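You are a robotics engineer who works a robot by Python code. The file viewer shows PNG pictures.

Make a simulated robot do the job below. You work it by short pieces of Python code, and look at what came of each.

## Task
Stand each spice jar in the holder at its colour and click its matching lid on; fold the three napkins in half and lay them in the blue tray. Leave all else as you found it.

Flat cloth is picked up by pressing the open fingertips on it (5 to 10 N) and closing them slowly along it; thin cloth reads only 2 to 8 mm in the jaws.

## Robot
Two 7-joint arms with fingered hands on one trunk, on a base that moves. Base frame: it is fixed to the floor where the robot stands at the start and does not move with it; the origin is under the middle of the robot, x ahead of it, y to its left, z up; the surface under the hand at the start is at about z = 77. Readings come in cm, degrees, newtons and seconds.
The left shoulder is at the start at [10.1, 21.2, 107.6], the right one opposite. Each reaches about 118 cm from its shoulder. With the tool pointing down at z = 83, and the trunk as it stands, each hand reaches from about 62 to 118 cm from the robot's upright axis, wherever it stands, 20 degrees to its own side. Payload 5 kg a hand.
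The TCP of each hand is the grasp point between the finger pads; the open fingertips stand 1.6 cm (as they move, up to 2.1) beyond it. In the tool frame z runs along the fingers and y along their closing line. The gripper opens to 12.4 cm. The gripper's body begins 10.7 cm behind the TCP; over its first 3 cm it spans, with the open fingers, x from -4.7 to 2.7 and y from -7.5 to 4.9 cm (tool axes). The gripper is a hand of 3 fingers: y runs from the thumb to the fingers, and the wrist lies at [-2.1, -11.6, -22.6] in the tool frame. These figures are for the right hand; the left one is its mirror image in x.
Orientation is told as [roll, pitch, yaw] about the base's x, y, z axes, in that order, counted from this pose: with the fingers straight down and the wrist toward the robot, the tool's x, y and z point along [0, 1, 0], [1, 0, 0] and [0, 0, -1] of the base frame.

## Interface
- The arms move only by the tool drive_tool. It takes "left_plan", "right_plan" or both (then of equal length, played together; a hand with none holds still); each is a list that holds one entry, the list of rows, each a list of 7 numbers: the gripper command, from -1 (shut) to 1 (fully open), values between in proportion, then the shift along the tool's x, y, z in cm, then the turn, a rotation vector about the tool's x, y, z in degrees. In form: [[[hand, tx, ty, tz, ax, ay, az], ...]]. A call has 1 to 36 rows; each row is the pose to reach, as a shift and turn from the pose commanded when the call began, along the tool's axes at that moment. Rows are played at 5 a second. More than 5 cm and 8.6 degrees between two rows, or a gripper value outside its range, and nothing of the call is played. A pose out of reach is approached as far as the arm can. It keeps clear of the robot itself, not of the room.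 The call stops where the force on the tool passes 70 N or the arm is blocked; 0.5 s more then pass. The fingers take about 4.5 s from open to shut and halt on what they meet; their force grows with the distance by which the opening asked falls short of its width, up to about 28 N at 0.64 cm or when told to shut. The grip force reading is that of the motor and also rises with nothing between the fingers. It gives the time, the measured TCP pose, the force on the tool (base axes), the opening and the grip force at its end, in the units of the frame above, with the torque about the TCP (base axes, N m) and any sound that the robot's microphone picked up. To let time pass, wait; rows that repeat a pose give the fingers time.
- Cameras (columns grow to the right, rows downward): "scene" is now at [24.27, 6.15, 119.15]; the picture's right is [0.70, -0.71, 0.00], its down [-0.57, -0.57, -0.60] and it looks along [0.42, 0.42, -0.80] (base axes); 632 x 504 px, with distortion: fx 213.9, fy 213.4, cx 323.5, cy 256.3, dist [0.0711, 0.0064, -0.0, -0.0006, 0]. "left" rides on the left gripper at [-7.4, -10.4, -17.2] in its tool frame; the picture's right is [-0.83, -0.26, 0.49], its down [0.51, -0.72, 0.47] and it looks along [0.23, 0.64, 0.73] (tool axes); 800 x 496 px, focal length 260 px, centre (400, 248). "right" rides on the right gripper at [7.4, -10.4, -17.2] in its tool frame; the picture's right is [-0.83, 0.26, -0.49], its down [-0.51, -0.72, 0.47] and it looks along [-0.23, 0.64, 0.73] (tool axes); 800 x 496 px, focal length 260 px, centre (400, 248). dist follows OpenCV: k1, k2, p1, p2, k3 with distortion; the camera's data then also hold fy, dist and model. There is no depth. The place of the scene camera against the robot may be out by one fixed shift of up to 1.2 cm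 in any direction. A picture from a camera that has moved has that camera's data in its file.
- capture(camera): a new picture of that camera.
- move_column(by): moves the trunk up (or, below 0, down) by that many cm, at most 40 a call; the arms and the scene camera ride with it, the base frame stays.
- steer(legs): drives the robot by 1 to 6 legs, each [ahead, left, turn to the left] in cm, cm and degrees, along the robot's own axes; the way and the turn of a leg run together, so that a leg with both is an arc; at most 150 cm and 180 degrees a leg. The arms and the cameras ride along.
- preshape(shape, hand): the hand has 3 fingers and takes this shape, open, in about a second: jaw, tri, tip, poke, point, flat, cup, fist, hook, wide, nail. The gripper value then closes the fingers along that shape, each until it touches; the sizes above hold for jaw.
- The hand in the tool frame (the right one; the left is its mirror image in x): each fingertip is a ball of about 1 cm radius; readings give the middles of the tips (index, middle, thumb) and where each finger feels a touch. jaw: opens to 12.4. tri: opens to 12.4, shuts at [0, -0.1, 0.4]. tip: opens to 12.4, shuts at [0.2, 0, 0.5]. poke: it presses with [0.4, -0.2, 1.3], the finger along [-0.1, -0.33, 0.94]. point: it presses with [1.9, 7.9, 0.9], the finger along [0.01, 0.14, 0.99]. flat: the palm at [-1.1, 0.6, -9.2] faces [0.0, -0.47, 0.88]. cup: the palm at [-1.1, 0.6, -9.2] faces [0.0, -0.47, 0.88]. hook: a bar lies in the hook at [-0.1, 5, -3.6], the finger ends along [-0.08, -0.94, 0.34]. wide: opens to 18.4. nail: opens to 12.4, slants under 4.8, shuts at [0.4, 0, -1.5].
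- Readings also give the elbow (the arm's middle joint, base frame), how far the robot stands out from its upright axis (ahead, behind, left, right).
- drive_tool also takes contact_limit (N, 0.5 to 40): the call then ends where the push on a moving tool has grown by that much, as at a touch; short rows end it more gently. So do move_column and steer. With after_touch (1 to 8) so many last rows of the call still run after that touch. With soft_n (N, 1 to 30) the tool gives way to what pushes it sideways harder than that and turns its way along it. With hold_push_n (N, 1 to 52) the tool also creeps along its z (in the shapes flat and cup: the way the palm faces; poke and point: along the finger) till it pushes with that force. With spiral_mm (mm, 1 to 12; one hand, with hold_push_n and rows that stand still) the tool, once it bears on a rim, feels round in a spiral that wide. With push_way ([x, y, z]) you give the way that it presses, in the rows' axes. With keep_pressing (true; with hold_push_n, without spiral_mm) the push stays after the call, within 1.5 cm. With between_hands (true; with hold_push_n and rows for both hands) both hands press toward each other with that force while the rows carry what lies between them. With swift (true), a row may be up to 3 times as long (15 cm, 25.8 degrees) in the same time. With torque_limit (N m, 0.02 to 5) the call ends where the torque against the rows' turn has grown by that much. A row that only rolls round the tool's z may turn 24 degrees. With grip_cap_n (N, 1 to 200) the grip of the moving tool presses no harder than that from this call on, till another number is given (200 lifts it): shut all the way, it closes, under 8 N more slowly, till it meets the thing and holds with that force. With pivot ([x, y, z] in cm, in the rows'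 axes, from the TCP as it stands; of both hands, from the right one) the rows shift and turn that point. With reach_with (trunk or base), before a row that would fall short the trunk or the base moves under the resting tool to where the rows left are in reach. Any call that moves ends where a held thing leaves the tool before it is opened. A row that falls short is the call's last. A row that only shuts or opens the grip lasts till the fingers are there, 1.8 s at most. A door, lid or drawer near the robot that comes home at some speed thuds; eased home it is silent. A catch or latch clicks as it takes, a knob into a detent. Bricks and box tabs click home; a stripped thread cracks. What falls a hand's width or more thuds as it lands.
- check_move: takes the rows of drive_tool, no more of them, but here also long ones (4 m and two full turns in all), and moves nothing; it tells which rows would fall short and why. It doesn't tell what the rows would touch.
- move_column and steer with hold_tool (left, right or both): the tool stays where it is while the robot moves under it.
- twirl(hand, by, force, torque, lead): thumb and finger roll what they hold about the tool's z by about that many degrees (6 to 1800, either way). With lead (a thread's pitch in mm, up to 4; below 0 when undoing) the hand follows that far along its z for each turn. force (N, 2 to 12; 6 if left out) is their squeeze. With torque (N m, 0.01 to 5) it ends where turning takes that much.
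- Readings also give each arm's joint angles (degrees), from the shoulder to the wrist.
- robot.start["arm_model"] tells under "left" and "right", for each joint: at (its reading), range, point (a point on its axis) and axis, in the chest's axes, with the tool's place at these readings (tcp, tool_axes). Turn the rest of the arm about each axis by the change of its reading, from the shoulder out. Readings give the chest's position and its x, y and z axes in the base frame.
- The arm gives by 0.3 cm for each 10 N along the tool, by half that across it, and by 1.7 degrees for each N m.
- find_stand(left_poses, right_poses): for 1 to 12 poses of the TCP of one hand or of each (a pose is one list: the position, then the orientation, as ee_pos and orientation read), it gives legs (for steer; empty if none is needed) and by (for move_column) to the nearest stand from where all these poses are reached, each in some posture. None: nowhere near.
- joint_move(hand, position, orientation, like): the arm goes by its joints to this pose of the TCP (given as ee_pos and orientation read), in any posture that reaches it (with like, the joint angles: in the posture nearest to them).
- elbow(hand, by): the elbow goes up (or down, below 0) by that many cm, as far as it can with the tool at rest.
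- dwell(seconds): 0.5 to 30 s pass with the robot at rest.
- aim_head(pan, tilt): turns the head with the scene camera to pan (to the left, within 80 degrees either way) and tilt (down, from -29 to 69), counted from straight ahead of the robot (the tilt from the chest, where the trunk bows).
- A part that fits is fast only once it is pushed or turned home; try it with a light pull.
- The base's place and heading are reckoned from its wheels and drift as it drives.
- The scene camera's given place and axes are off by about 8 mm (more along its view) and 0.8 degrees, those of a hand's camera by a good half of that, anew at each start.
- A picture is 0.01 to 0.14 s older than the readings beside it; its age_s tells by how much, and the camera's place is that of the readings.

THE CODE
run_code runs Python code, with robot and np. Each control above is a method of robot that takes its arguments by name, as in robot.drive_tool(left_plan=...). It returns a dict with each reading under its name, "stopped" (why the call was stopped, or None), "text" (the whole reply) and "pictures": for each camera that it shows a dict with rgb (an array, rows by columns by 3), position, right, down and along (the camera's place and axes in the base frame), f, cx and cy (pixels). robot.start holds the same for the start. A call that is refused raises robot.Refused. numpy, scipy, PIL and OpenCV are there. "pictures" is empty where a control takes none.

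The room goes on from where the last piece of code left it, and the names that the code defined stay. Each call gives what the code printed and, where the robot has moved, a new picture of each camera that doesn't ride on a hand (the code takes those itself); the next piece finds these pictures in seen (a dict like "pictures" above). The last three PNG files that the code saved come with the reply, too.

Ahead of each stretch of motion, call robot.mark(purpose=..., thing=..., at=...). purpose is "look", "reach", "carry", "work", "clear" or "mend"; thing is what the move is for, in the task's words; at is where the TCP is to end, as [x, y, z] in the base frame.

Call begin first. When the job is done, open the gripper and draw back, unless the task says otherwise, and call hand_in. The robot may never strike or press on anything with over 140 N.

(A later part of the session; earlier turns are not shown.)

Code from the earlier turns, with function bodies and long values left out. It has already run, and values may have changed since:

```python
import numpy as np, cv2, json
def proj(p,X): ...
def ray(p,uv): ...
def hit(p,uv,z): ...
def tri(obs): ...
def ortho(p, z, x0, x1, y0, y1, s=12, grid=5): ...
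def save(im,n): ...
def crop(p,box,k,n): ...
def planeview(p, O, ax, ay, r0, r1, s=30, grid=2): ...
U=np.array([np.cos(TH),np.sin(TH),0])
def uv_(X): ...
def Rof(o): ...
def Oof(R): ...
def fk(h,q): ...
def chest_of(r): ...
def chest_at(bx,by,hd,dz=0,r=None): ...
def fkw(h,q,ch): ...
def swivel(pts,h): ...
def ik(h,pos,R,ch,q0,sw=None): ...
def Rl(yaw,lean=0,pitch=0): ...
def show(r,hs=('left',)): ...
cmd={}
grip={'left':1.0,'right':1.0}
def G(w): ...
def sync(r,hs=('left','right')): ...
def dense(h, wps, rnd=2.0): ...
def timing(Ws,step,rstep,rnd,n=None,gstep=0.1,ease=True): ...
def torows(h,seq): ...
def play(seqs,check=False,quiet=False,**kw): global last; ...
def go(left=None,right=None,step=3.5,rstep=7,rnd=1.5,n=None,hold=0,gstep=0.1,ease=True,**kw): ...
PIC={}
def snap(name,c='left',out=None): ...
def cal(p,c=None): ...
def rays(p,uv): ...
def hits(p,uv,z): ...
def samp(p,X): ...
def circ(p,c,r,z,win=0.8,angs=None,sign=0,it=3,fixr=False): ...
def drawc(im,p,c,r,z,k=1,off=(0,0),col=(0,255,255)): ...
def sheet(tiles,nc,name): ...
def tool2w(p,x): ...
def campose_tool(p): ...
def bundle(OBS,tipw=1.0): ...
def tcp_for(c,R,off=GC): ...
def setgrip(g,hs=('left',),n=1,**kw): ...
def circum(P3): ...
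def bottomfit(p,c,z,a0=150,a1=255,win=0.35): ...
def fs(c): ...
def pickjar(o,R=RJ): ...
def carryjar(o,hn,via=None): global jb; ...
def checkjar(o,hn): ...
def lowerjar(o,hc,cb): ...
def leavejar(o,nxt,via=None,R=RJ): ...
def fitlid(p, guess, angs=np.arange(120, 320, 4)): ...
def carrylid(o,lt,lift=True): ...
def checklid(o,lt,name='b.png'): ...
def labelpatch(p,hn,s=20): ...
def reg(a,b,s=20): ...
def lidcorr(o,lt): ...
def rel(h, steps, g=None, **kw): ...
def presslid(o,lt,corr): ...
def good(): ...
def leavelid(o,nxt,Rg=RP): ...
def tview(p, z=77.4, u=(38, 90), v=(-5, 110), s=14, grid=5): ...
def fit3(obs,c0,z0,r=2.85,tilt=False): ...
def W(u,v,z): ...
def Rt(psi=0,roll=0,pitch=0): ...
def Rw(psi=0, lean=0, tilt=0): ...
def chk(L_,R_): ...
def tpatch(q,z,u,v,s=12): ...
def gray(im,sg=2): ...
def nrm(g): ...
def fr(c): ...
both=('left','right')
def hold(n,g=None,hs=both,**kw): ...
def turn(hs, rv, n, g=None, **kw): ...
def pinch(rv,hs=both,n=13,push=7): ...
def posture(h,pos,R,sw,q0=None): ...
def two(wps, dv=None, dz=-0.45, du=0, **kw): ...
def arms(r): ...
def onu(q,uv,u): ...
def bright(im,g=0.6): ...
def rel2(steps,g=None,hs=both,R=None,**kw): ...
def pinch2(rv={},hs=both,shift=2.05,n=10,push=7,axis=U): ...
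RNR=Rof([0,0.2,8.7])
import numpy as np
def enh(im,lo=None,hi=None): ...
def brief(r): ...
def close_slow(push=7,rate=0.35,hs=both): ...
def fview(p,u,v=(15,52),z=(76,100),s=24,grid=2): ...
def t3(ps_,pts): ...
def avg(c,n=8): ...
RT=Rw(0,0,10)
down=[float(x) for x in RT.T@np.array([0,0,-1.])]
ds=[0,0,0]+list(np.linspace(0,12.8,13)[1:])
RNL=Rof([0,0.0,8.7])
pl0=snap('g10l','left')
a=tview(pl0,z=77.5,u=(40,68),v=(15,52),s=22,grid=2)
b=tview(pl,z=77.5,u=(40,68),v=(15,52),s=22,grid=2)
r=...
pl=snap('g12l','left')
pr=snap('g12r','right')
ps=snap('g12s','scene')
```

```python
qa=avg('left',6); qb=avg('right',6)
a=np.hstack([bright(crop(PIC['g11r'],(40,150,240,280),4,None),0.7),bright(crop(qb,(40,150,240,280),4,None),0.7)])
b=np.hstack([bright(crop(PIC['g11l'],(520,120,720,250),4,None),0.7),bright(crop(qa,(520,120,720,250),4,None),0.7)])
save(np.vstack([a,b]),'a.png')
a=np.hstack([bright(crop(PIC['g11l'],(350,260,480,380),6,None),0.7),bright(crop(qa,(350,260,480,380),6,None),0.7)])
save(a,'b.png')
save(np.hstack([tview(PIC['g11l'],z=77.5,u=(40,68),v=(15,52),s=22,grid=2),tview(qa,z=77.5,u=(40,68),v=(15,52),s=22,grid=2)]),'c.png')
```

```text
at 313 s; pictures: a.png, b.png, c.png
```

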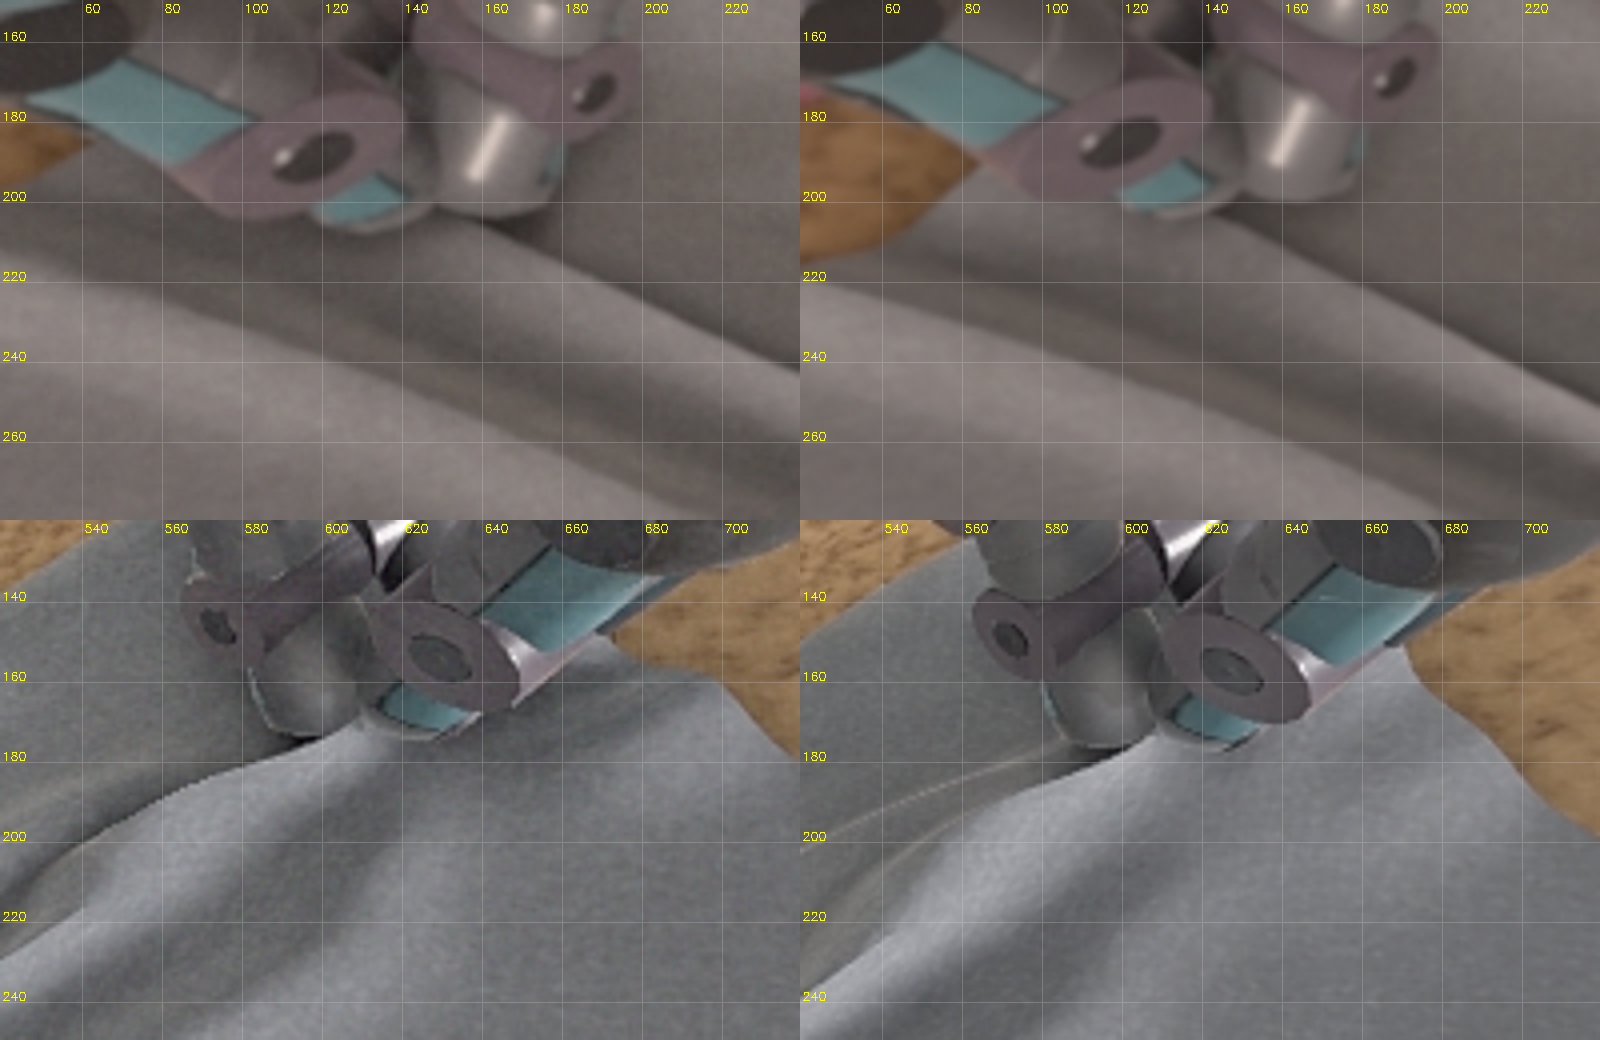

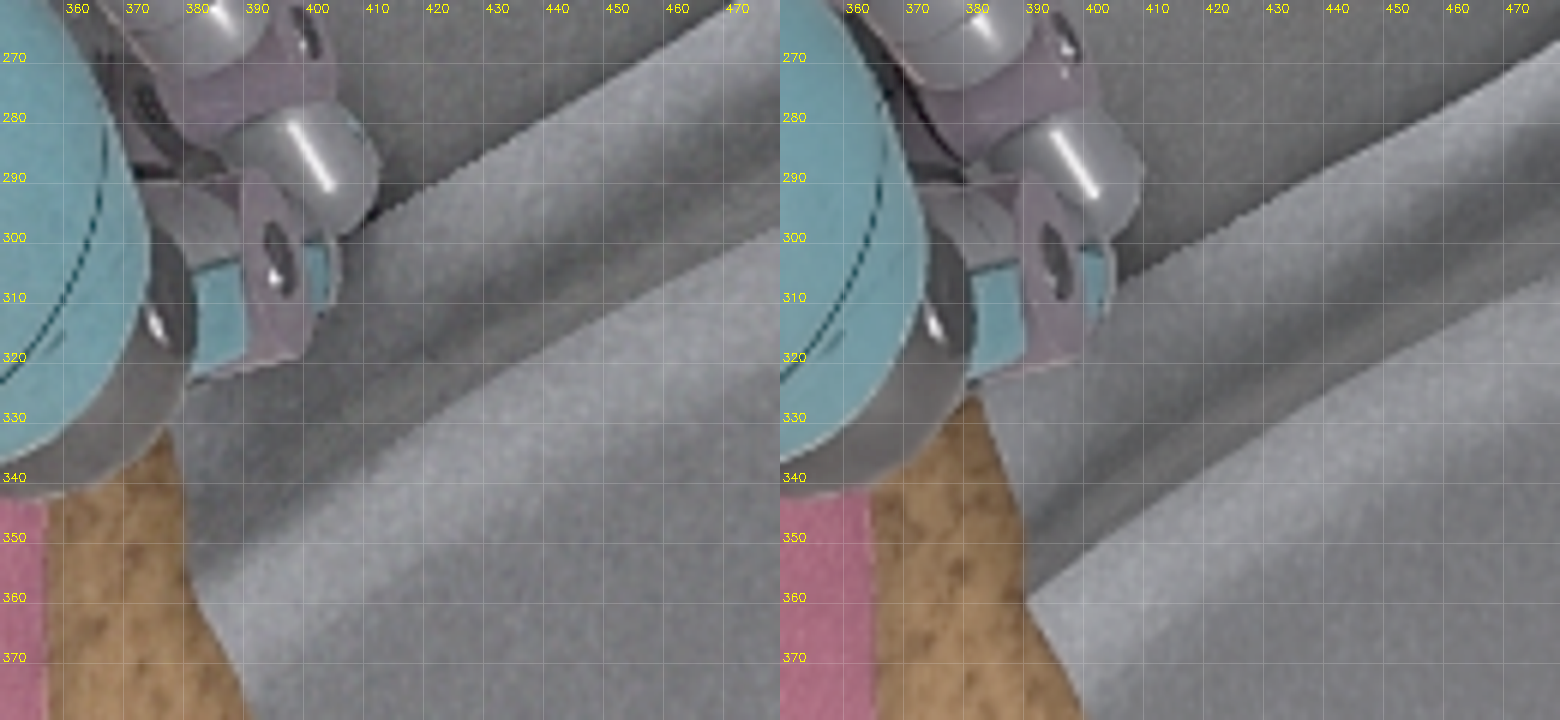

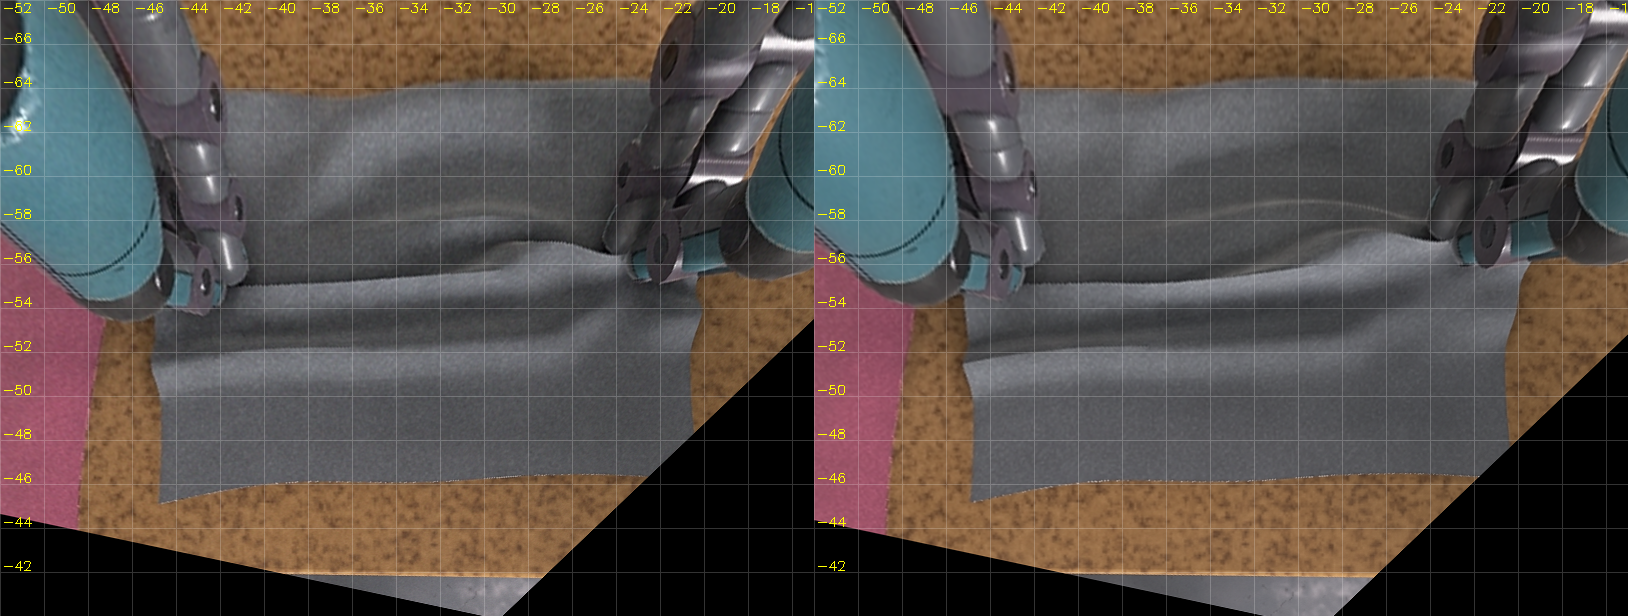

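```python
import matplotlib
```

```text
Traceback (most recent call last):
  File "code106", line 1, in <module>
    import matplotlib
ModuleNotFoundError: No module named 'matplotlib'
at 313 s; pictures: none, as the robot has not moved
```

```python
def hp(p,z,u,v,s=36,sig=(2.5,14),gain=9,grid=0):
    im=tview(p,z=z,u=u,v=v,s=s,grid=0).astype(np.float32)
    g=im.mean(2); d=cv2.GaussianBlur(g,(0,0),sig[0])-cv2.GaussianBlur(g,(0,0),sig[1])
    o=np.clip(128+gain*d,0,255).astype(np.uint8); o=np.dstack([o]*3).copy()
    for x in range(int(v[0]),int(v[1])+1,2):
        c=int((v[1]-x)*s); cv2.line(o,(c,0),(c,8),(255,255,0),1); cv2.putText(o,str(x),(c+2,20),0,0.45,(255,255,0),1)
    for x in range(int(u[0]),int(u[1])+1,2):
        c=int((u[1]-x)*s); cv2.line(o,(0,c),(8,c),(255,255,0),1); cv2.putText(o,str(x),(10,c+4),0,0.45,(255,255,0),1)
    return o
qa=avg('left',20)
save(hp(qa,77.5,(44,66),(18,48),s=44,sig=(3,16),gain=12),'a.png')
save(hp(PIC['g8l'],77.5,(55,73),(18,48),s=44,sig=(6,25),gain=20),'b.png')
save(hp(PIC['g10l'],77.5,(42,66),(18,48),s=44,sig=(6,25),gain=20),'c.png')
```

```text
at 313 s; pictures: a.png, b.png, c.png
```

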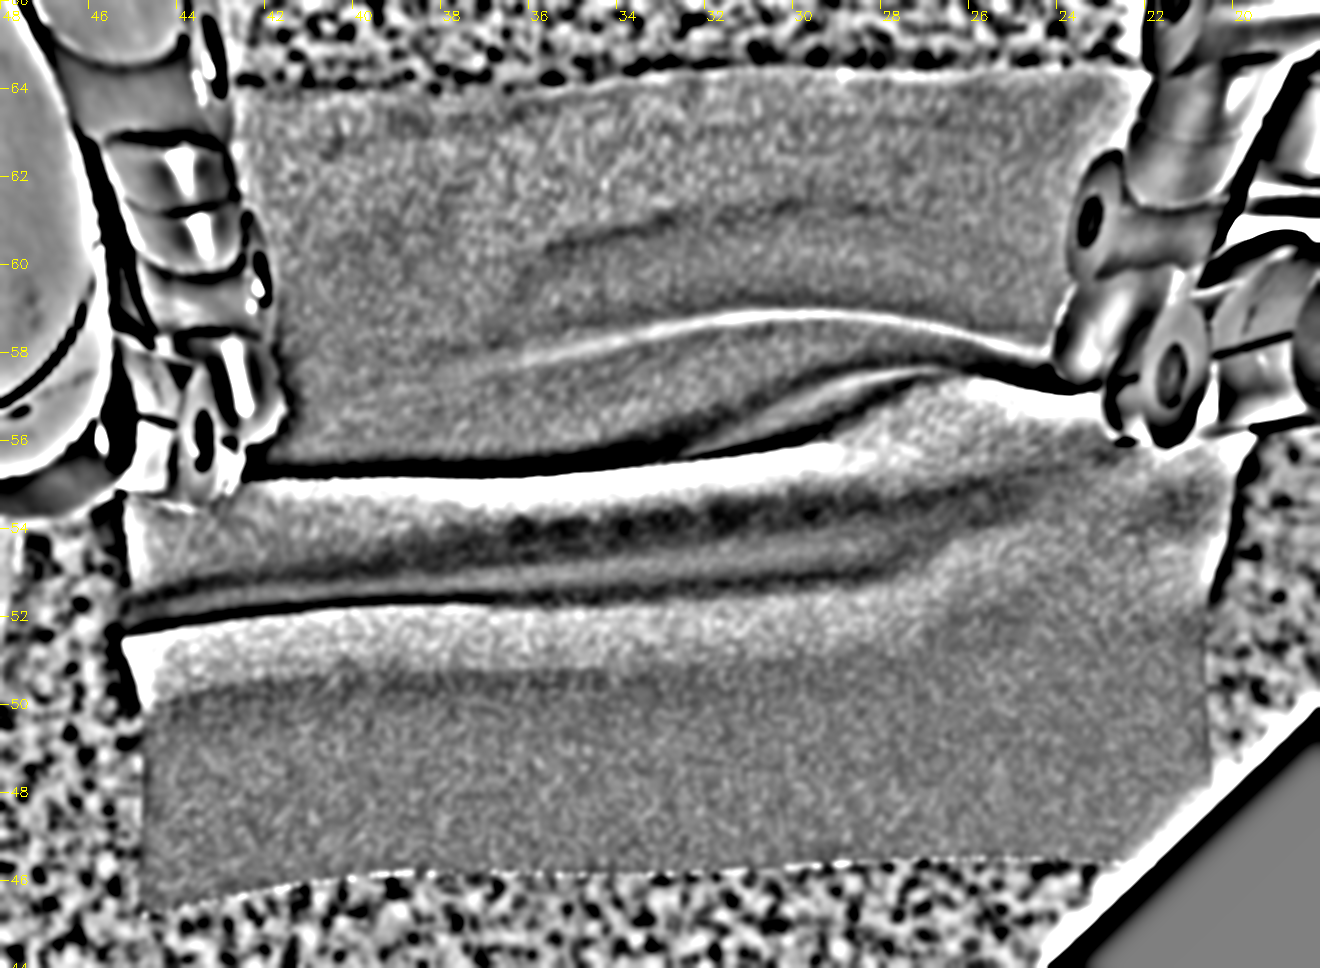

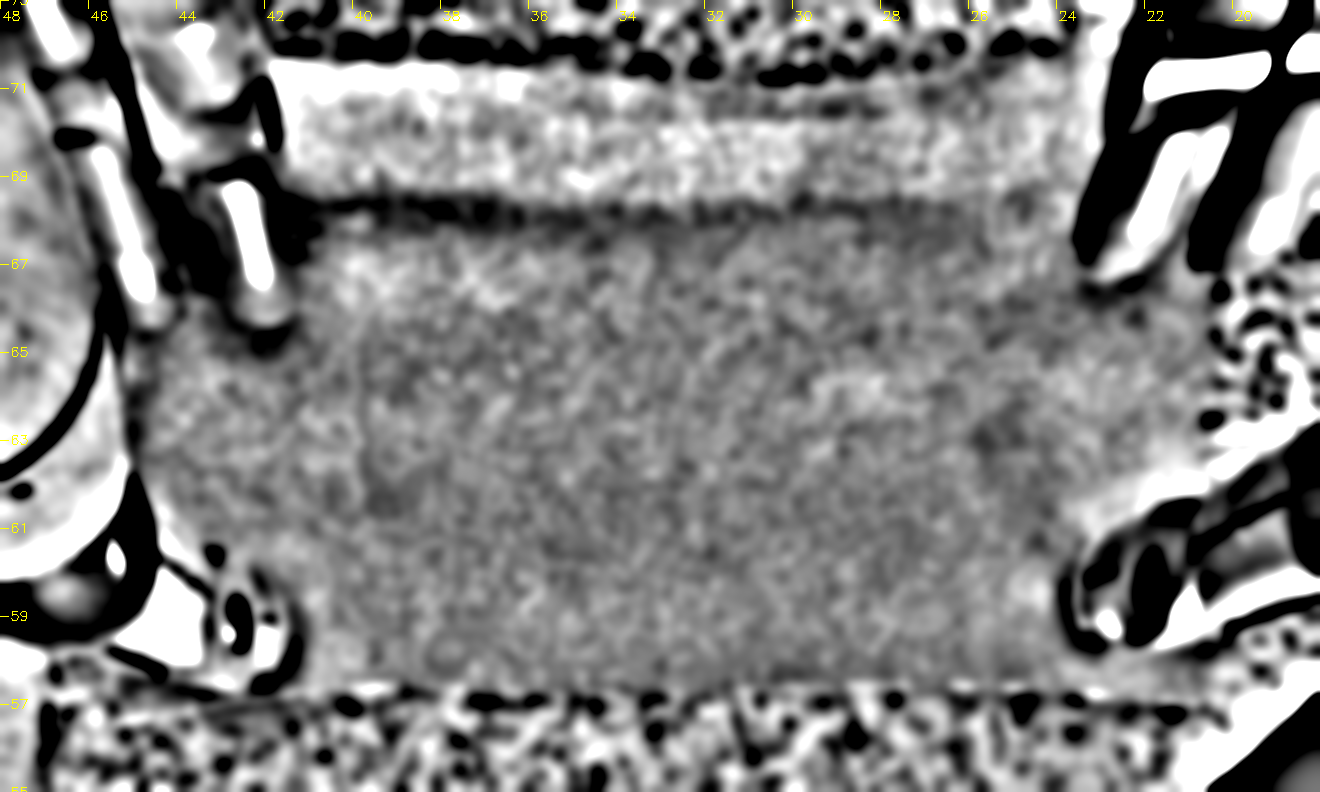

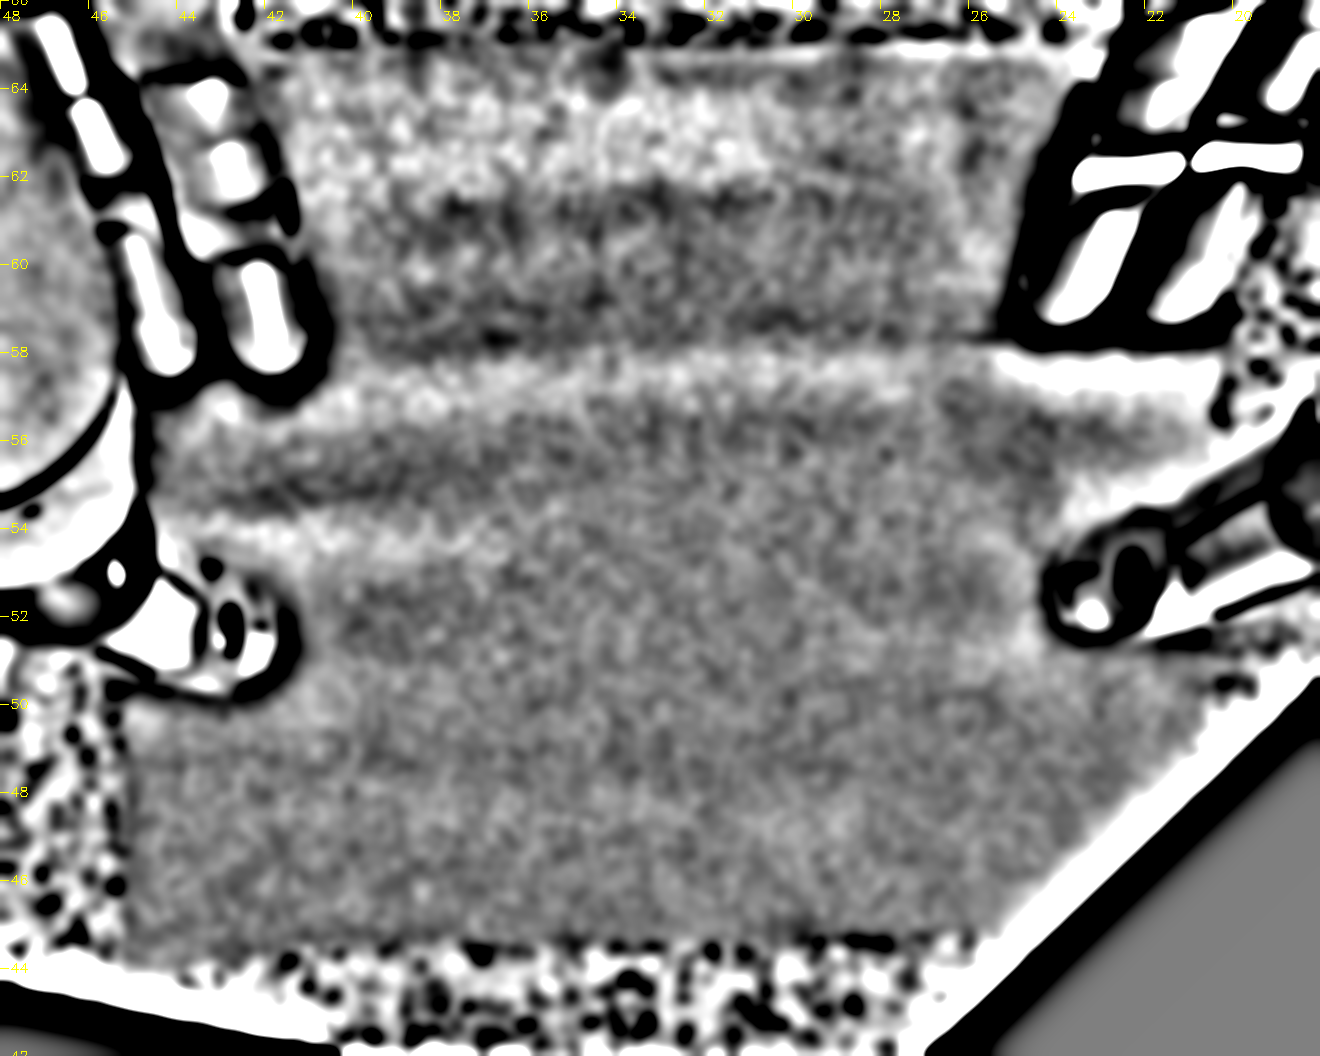

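```python
robot.mark(purpose='mend',thing='grey napkin',at=list(W(55.5,42.3,80.3)))
r=go(left=[(W(54.8,42.4,80.4),RNL,G(2.0)),(W(55.5,42.3,80.4),RNL,G(3.0))],
     right=[(W(55.3,23.7,79.9),RNR,G(2.0)),(W(56.1,23.5,80.1),RNR,G(3.0))],step=0.8,rnd=0.3,gstep=0.09,hold=1,quiet=True); brief(r)
qa=avg('left',6); qb=avg('right',6); PIC['g13l']=qa; PIC['g13r']=qb
save(tview(qa,z=77.5,u=(43,67),v=(17,49),s=40,grid=1),'a.png')
save(tview(qb,z=77.5,u=(43,67),v=(17,49),s=40,grid=1),'b.png')
print(uv_(cal(qa)['position']),uv_(cal(qb)['position']))
```

```text
t 315.1 None
  left [55.45 42.31 80.45] F [0.0, -0.2, 0.5] w 2.88 gf 0.1 tips [[-0.92, 2.39, 0.49], [1.66, 2.41, 0.51], [-0.02, -2.59, 0.38]] touch None
  right [56.08 23.48 80.15] F [0.3, 0.5, -0.7] w 2.95 gf 0.1 tips [[0.78, 2.39, 0.53], [-1.59, 2.54, 0.51], [-0.04, -2.57, 0.38]] touch None
[45.06 34.77 97.71] [46.64 31.29 97.83]
at 315 s; pictures: scene, a.png, b.png
```

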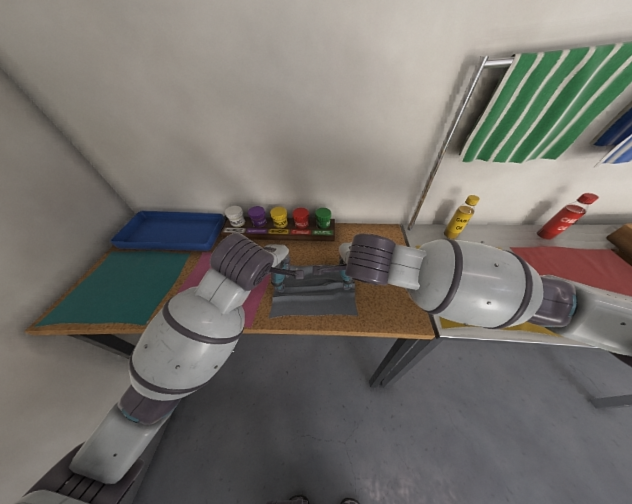

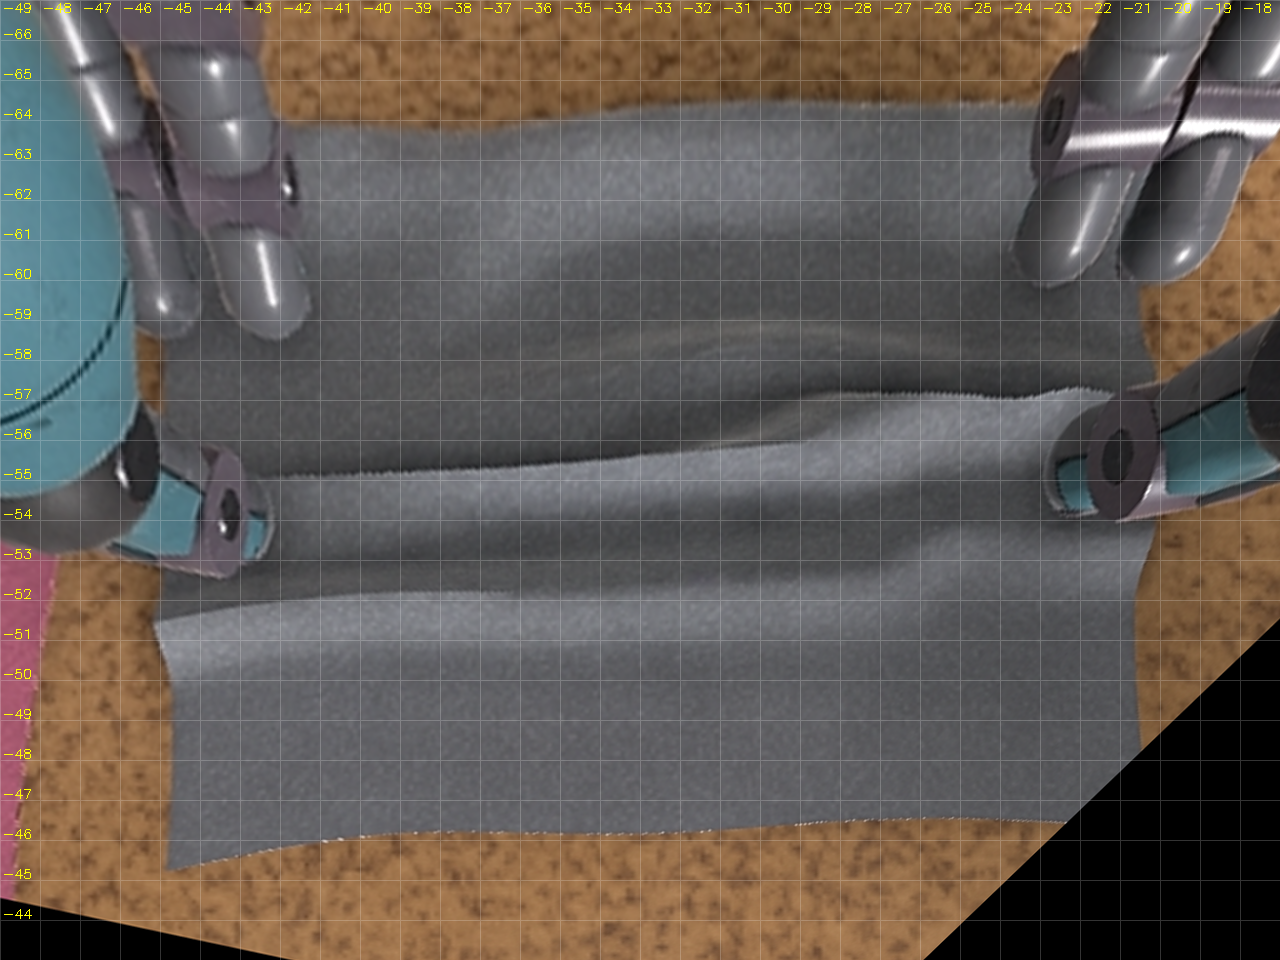

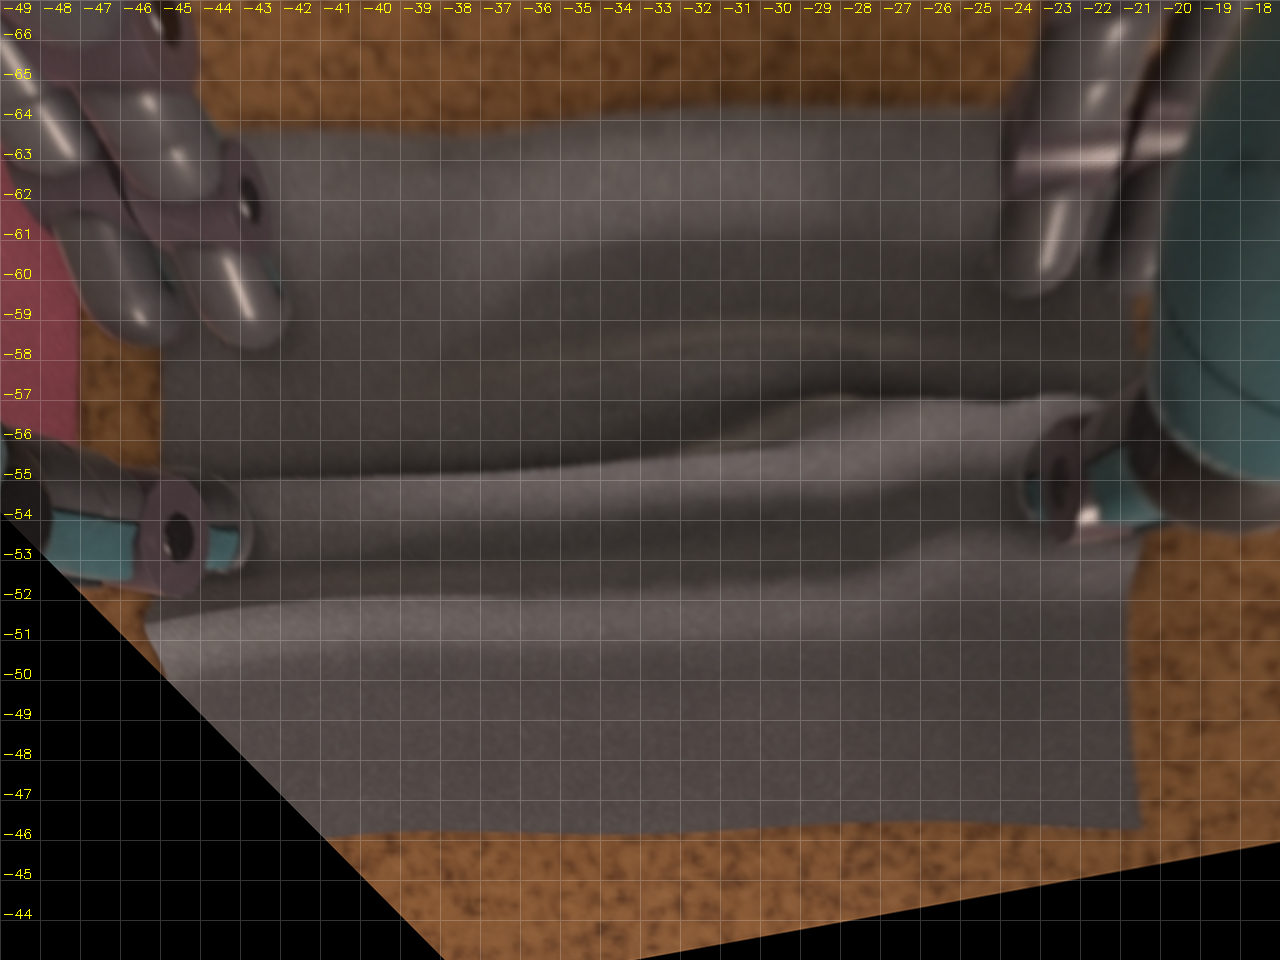

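```python
robot.mark(purpose='work',thing='grey napkin',at=list(W(55.5,42.3,78.9)))
r=go(left=[(W(55.55,42.3,79.25),RNL,G(3.0))],right=[(W(56.4,23.5,78.9),RNR,G(3.0))],step=0.6,quiet=True)
r=hold(4,hold_push_n=9.5,quiet=True); brief(r)
pl0=snap('g14l','left')
r=close_slow(push=9.5)
pl=snap('g15l','left'); pr=snap('g15r','right')
a=tview(pl0,z=77.5,u=(42,68),v=(15,52),s=22,grid=2)
b=tview(pl,z=77.5,u=(42,68),v=(15,52),s=22,grid=2)
save(np.hstack([a,b]),'a.png')
save(np.hstack([bright(crop(pr,(40,150,240,280),4,None),0.7),bright(crop(pl,(520,120,720,250),4,None),0.7)]),'b.png')
```

```text
t 317.5 None
  left [55.5  42.21 78.97] F [0.5, 0.3, 8.8] w 3.1 gf 0.1 tips [[-0.8, 2.57, 0.52], [1.66, 2.41, 0.51], [0.11, -2.5, 0.3]] touch [[-1.27, 2.54, 1.68], None, [-0.34, -3.07, 1.58]]
  right [56.39 23.47 78.61] F [0.7, -1.3, 9.6] w 3.13 gf 0.0 tips [[0.78, 2.39, 0.53], [-1.59, 2.54, 0.51], [-0.02, -2.6, 0.36]] touch [None, None, [0.36, -3.03, 1.6]]
t 321.2 None
  left [55.6  42.25 78.86] F [3.2, 0.3, 8.6] w 0.36 gf 28.3 tips [[-0.85, 0.8, 0.36], [1.5, 0.53, 0.18], [0.02, -0.16, -0.03]] touch None
  right [56.27 23.47 78.48] F [-2.6, -3.0, 10.2] w 0.36 gf 28.0 tips [[0.99, 0.76, 0.48], [-1.5, 0.75, 0.2], [0.14, -0.77, 0.23]] touch [[1.4, 0.78, 1.46], None, [0.43, -1.23, 1.51]]
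at 321 s; pictures: scene, a.png, b.png
```

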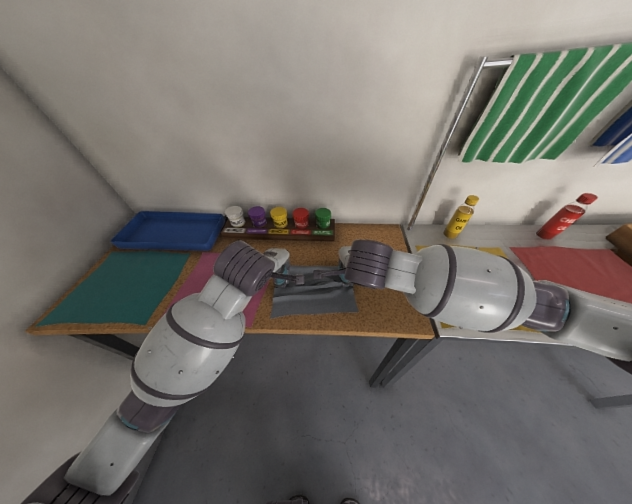

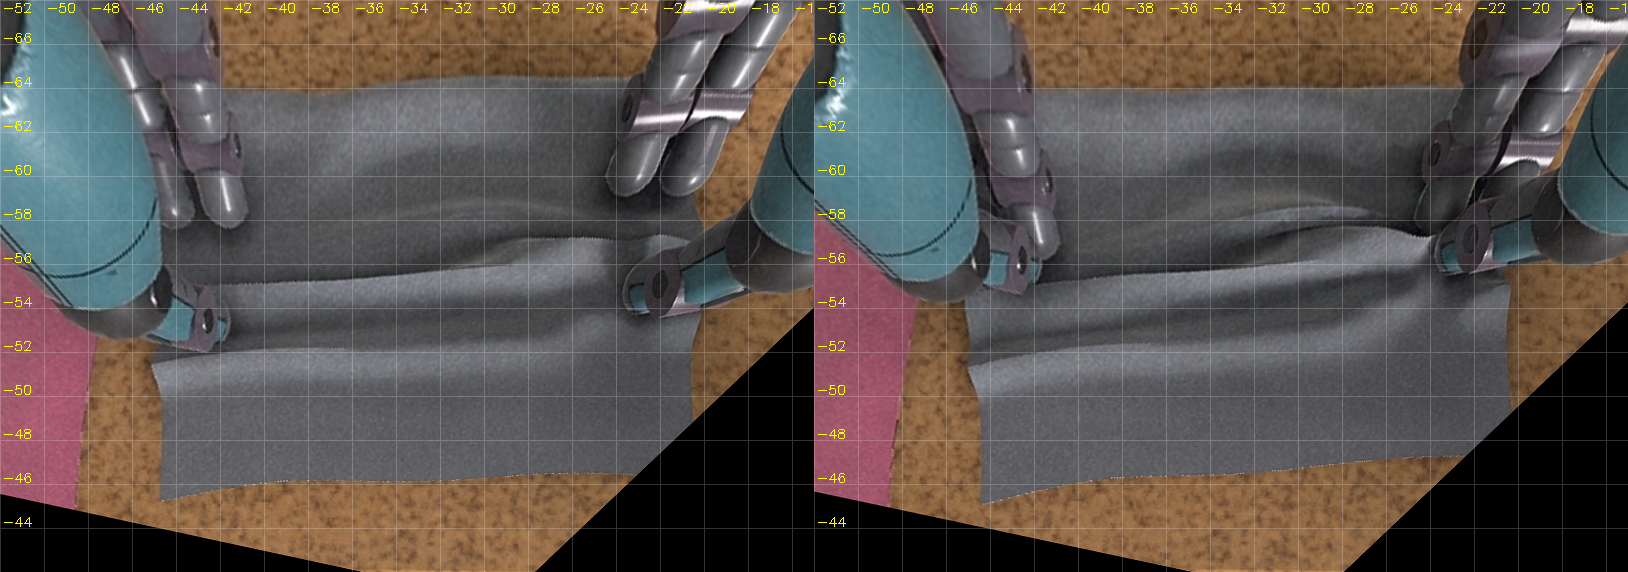

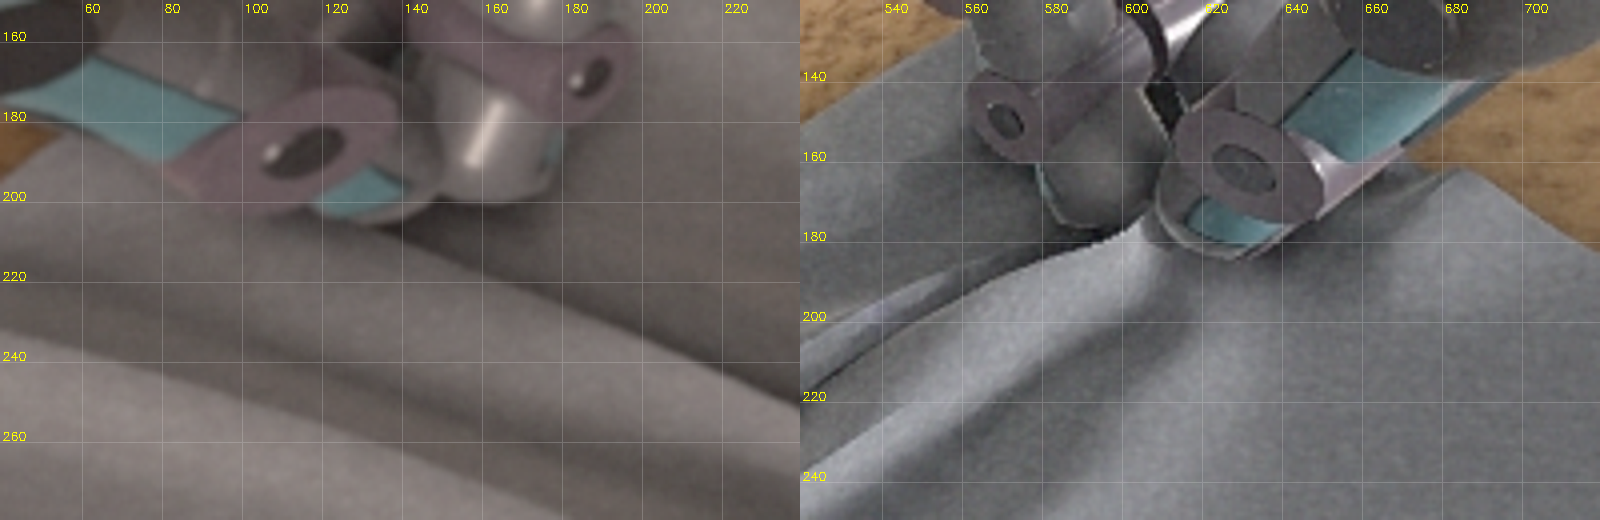

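```python
robot.mark(purpose='mend',thing='grey napkin',at=list(W(55.8,42.2,80.6)))
r=go(left=[(W(55.6,42.25,80.3),RNL,G(1.5)),(W(55.8,42.2,80.7),RNL,G(3.6))],
     right=[(W(56.3,23.5,80),RNR,-1),(W(56.3,23.3,82),RNR,-1)],step=0.7,rnd=0.3,gstep=0.09,hold=1,quiet=True); brief(r)
qa=avg('left',6); qb=avg('right',6); PIC['g16l']=qa; PIC['g16r']=qb
save(tview(qa,z=77.5,u=(43,67),v=(17,49),s=40,grid=1),'a.png')
save(np.vstack([qa['rgb'],qb['rgb']]),'b.png')
```

```text
t 323.3 None
  left [55.72 42.27 80.16] F [0.0, -0.1, 0.2] w 3.31 gf 0.0 tips [[-0.8, 2.68, 0.5], [1.63, 2.72, 0.47], [0.0, -2.82, 0.42]] touch None
  right [56.39 23.35 81.49] F [0.5, 0.1, -0.5] w 0.18 gf 28.4 tips [[0.57, 0.91, 0.42], [-1.57, 0.58, 0.25], [-0.04, -0.76, 0.24]] touch None
at 323 s; pictures: scene, a.png, b.png
```

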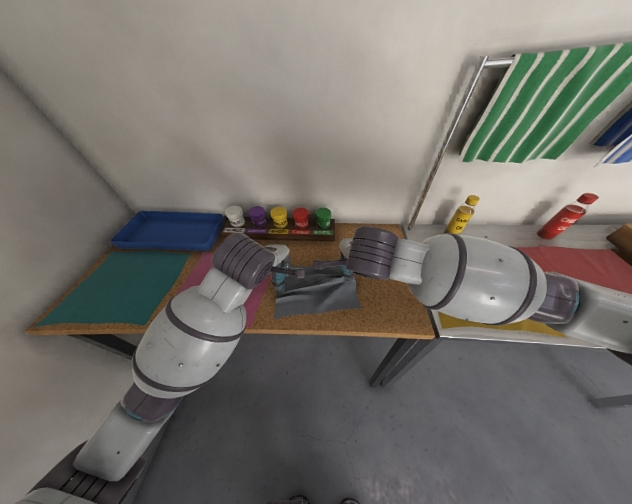

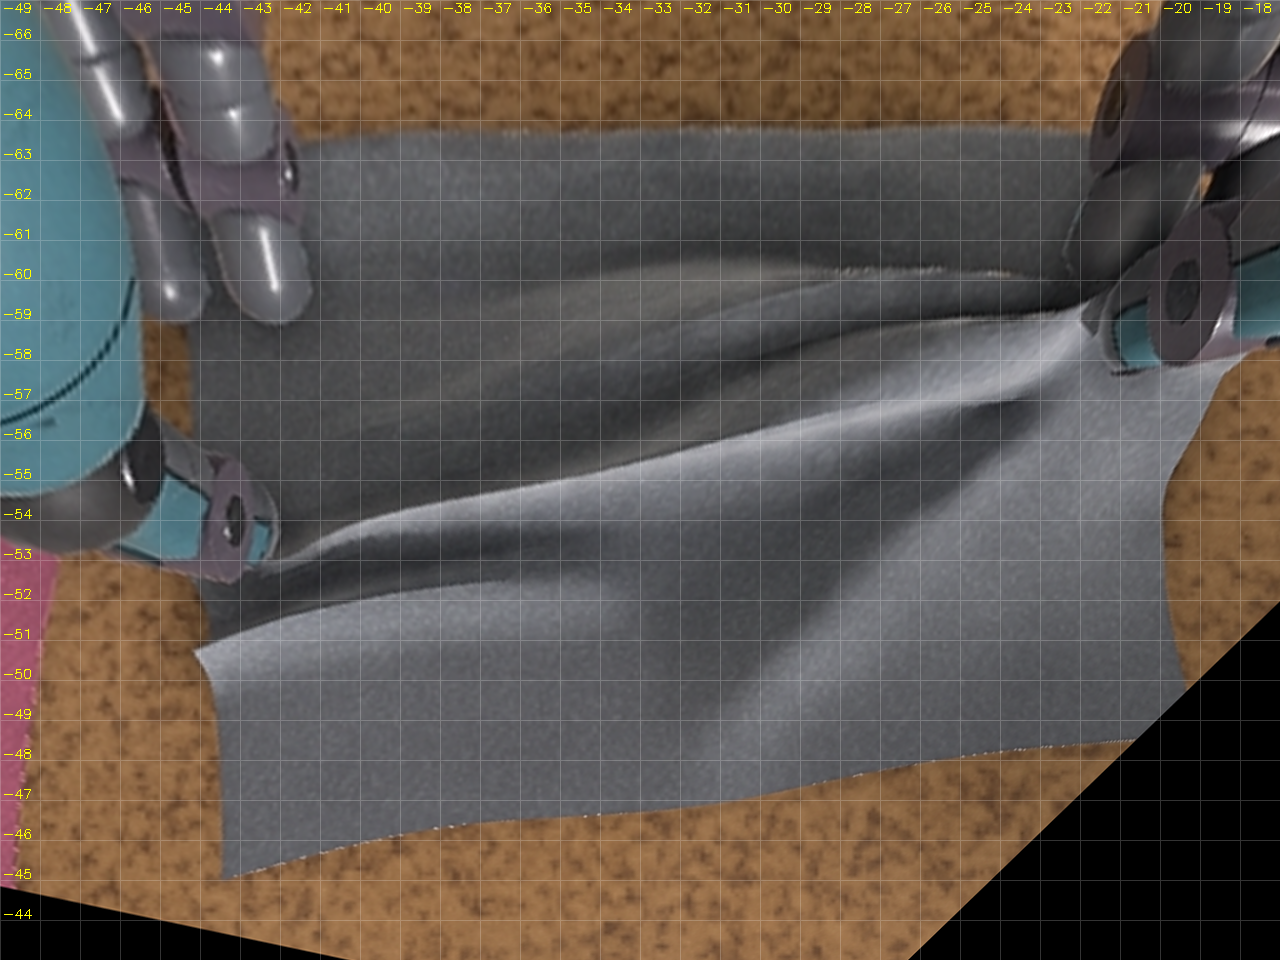

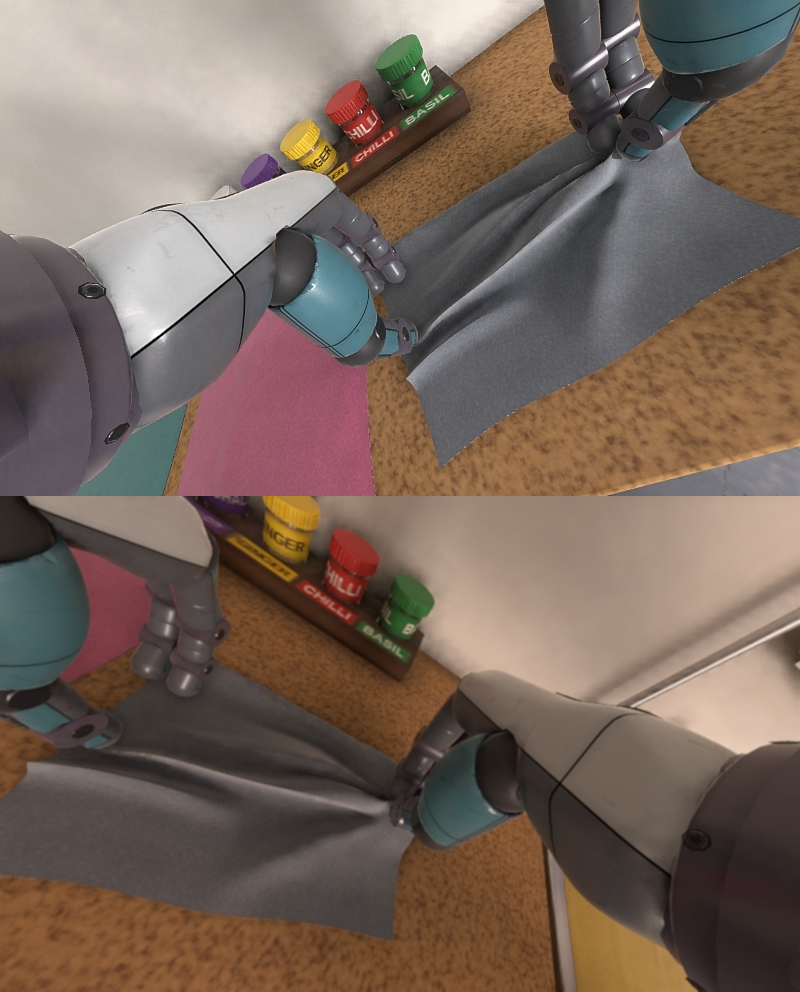

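```python
tipL=np.array([0,2.9,0.5])
RF=Rw(0,0,-8)
def tcp_at(tip,R,t=tipL): return tip-R@t
robot.mark(purpose='mend',thing='grey napkin',at=list(W(57.2,41.2,78.95)))
r=go(left=[(tcp_at(W(57.4,41.3,79.9),RF),RF,G(3.8)),(tcp_at(W(57.4,41.3,78.65),RF),RF,G(3.8))],step=0.8,rstep=3,rnd=0.4,quiet=True); brief(r)
down=[float(x) for x in RF.T@np.array([0,0,-1.])]
p0=cmd['left'][0].copy()
r=play({'left':[(p0+U*d,RF,G(3.8)) for d in [0,0,0,0.7,1.4,2.1,2.8,2.8]]},hold_push_n=4,push_way=down,quiet=True); brief(r)
qa=avg('left',6); PIC['g17l']=qa
save(tview(qa,z=77.5,u=(43,67),v=(17,49),s=40,grid=1),'a.png')
```

```text
t 325.1 None
  left [54.63 41.33 79.32] F [0.8, 0.4, 6.9] w 3.64 gf 0.1 tips [[-0.83, 2.69, 0.36], [1.58, 2.84, 0.48], [0.01, -2.91, 0.34]] touch [[-1.32, 2.83, 1.6], None, None]
  right [56.36 23.35 81.46] F [0.3, 0.5, -0.3] w 0.18 gf 27.7 tips [[0.57, 0.91, 0.42], [-1.57, 0.58, 0.25], [-0.04, -0.76, 0.24]] touch None
t 327.2 None
  left [57.26 41.28 79.39] F [-3.2, -1.0, 4.8] w 3.6 gf 0.0 tips [[-0.77, 2.7, 0.49], [1.58, 2.84, 0.48], [0.01, -2.97, 0.43]] touch [[-1.21, 2.82, 1.59], None, None]
  right [56.34 23.34 81.51] F [0.4, 0.4, -0.5] w 0.18 gf 28.1 tips [[0.57, 0.91, 0.42], [-1.57, 0.58, 0.25], [-0.04, -0.76, 0.24]] touch None
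at 327 s; pictures: scene, a.png
```

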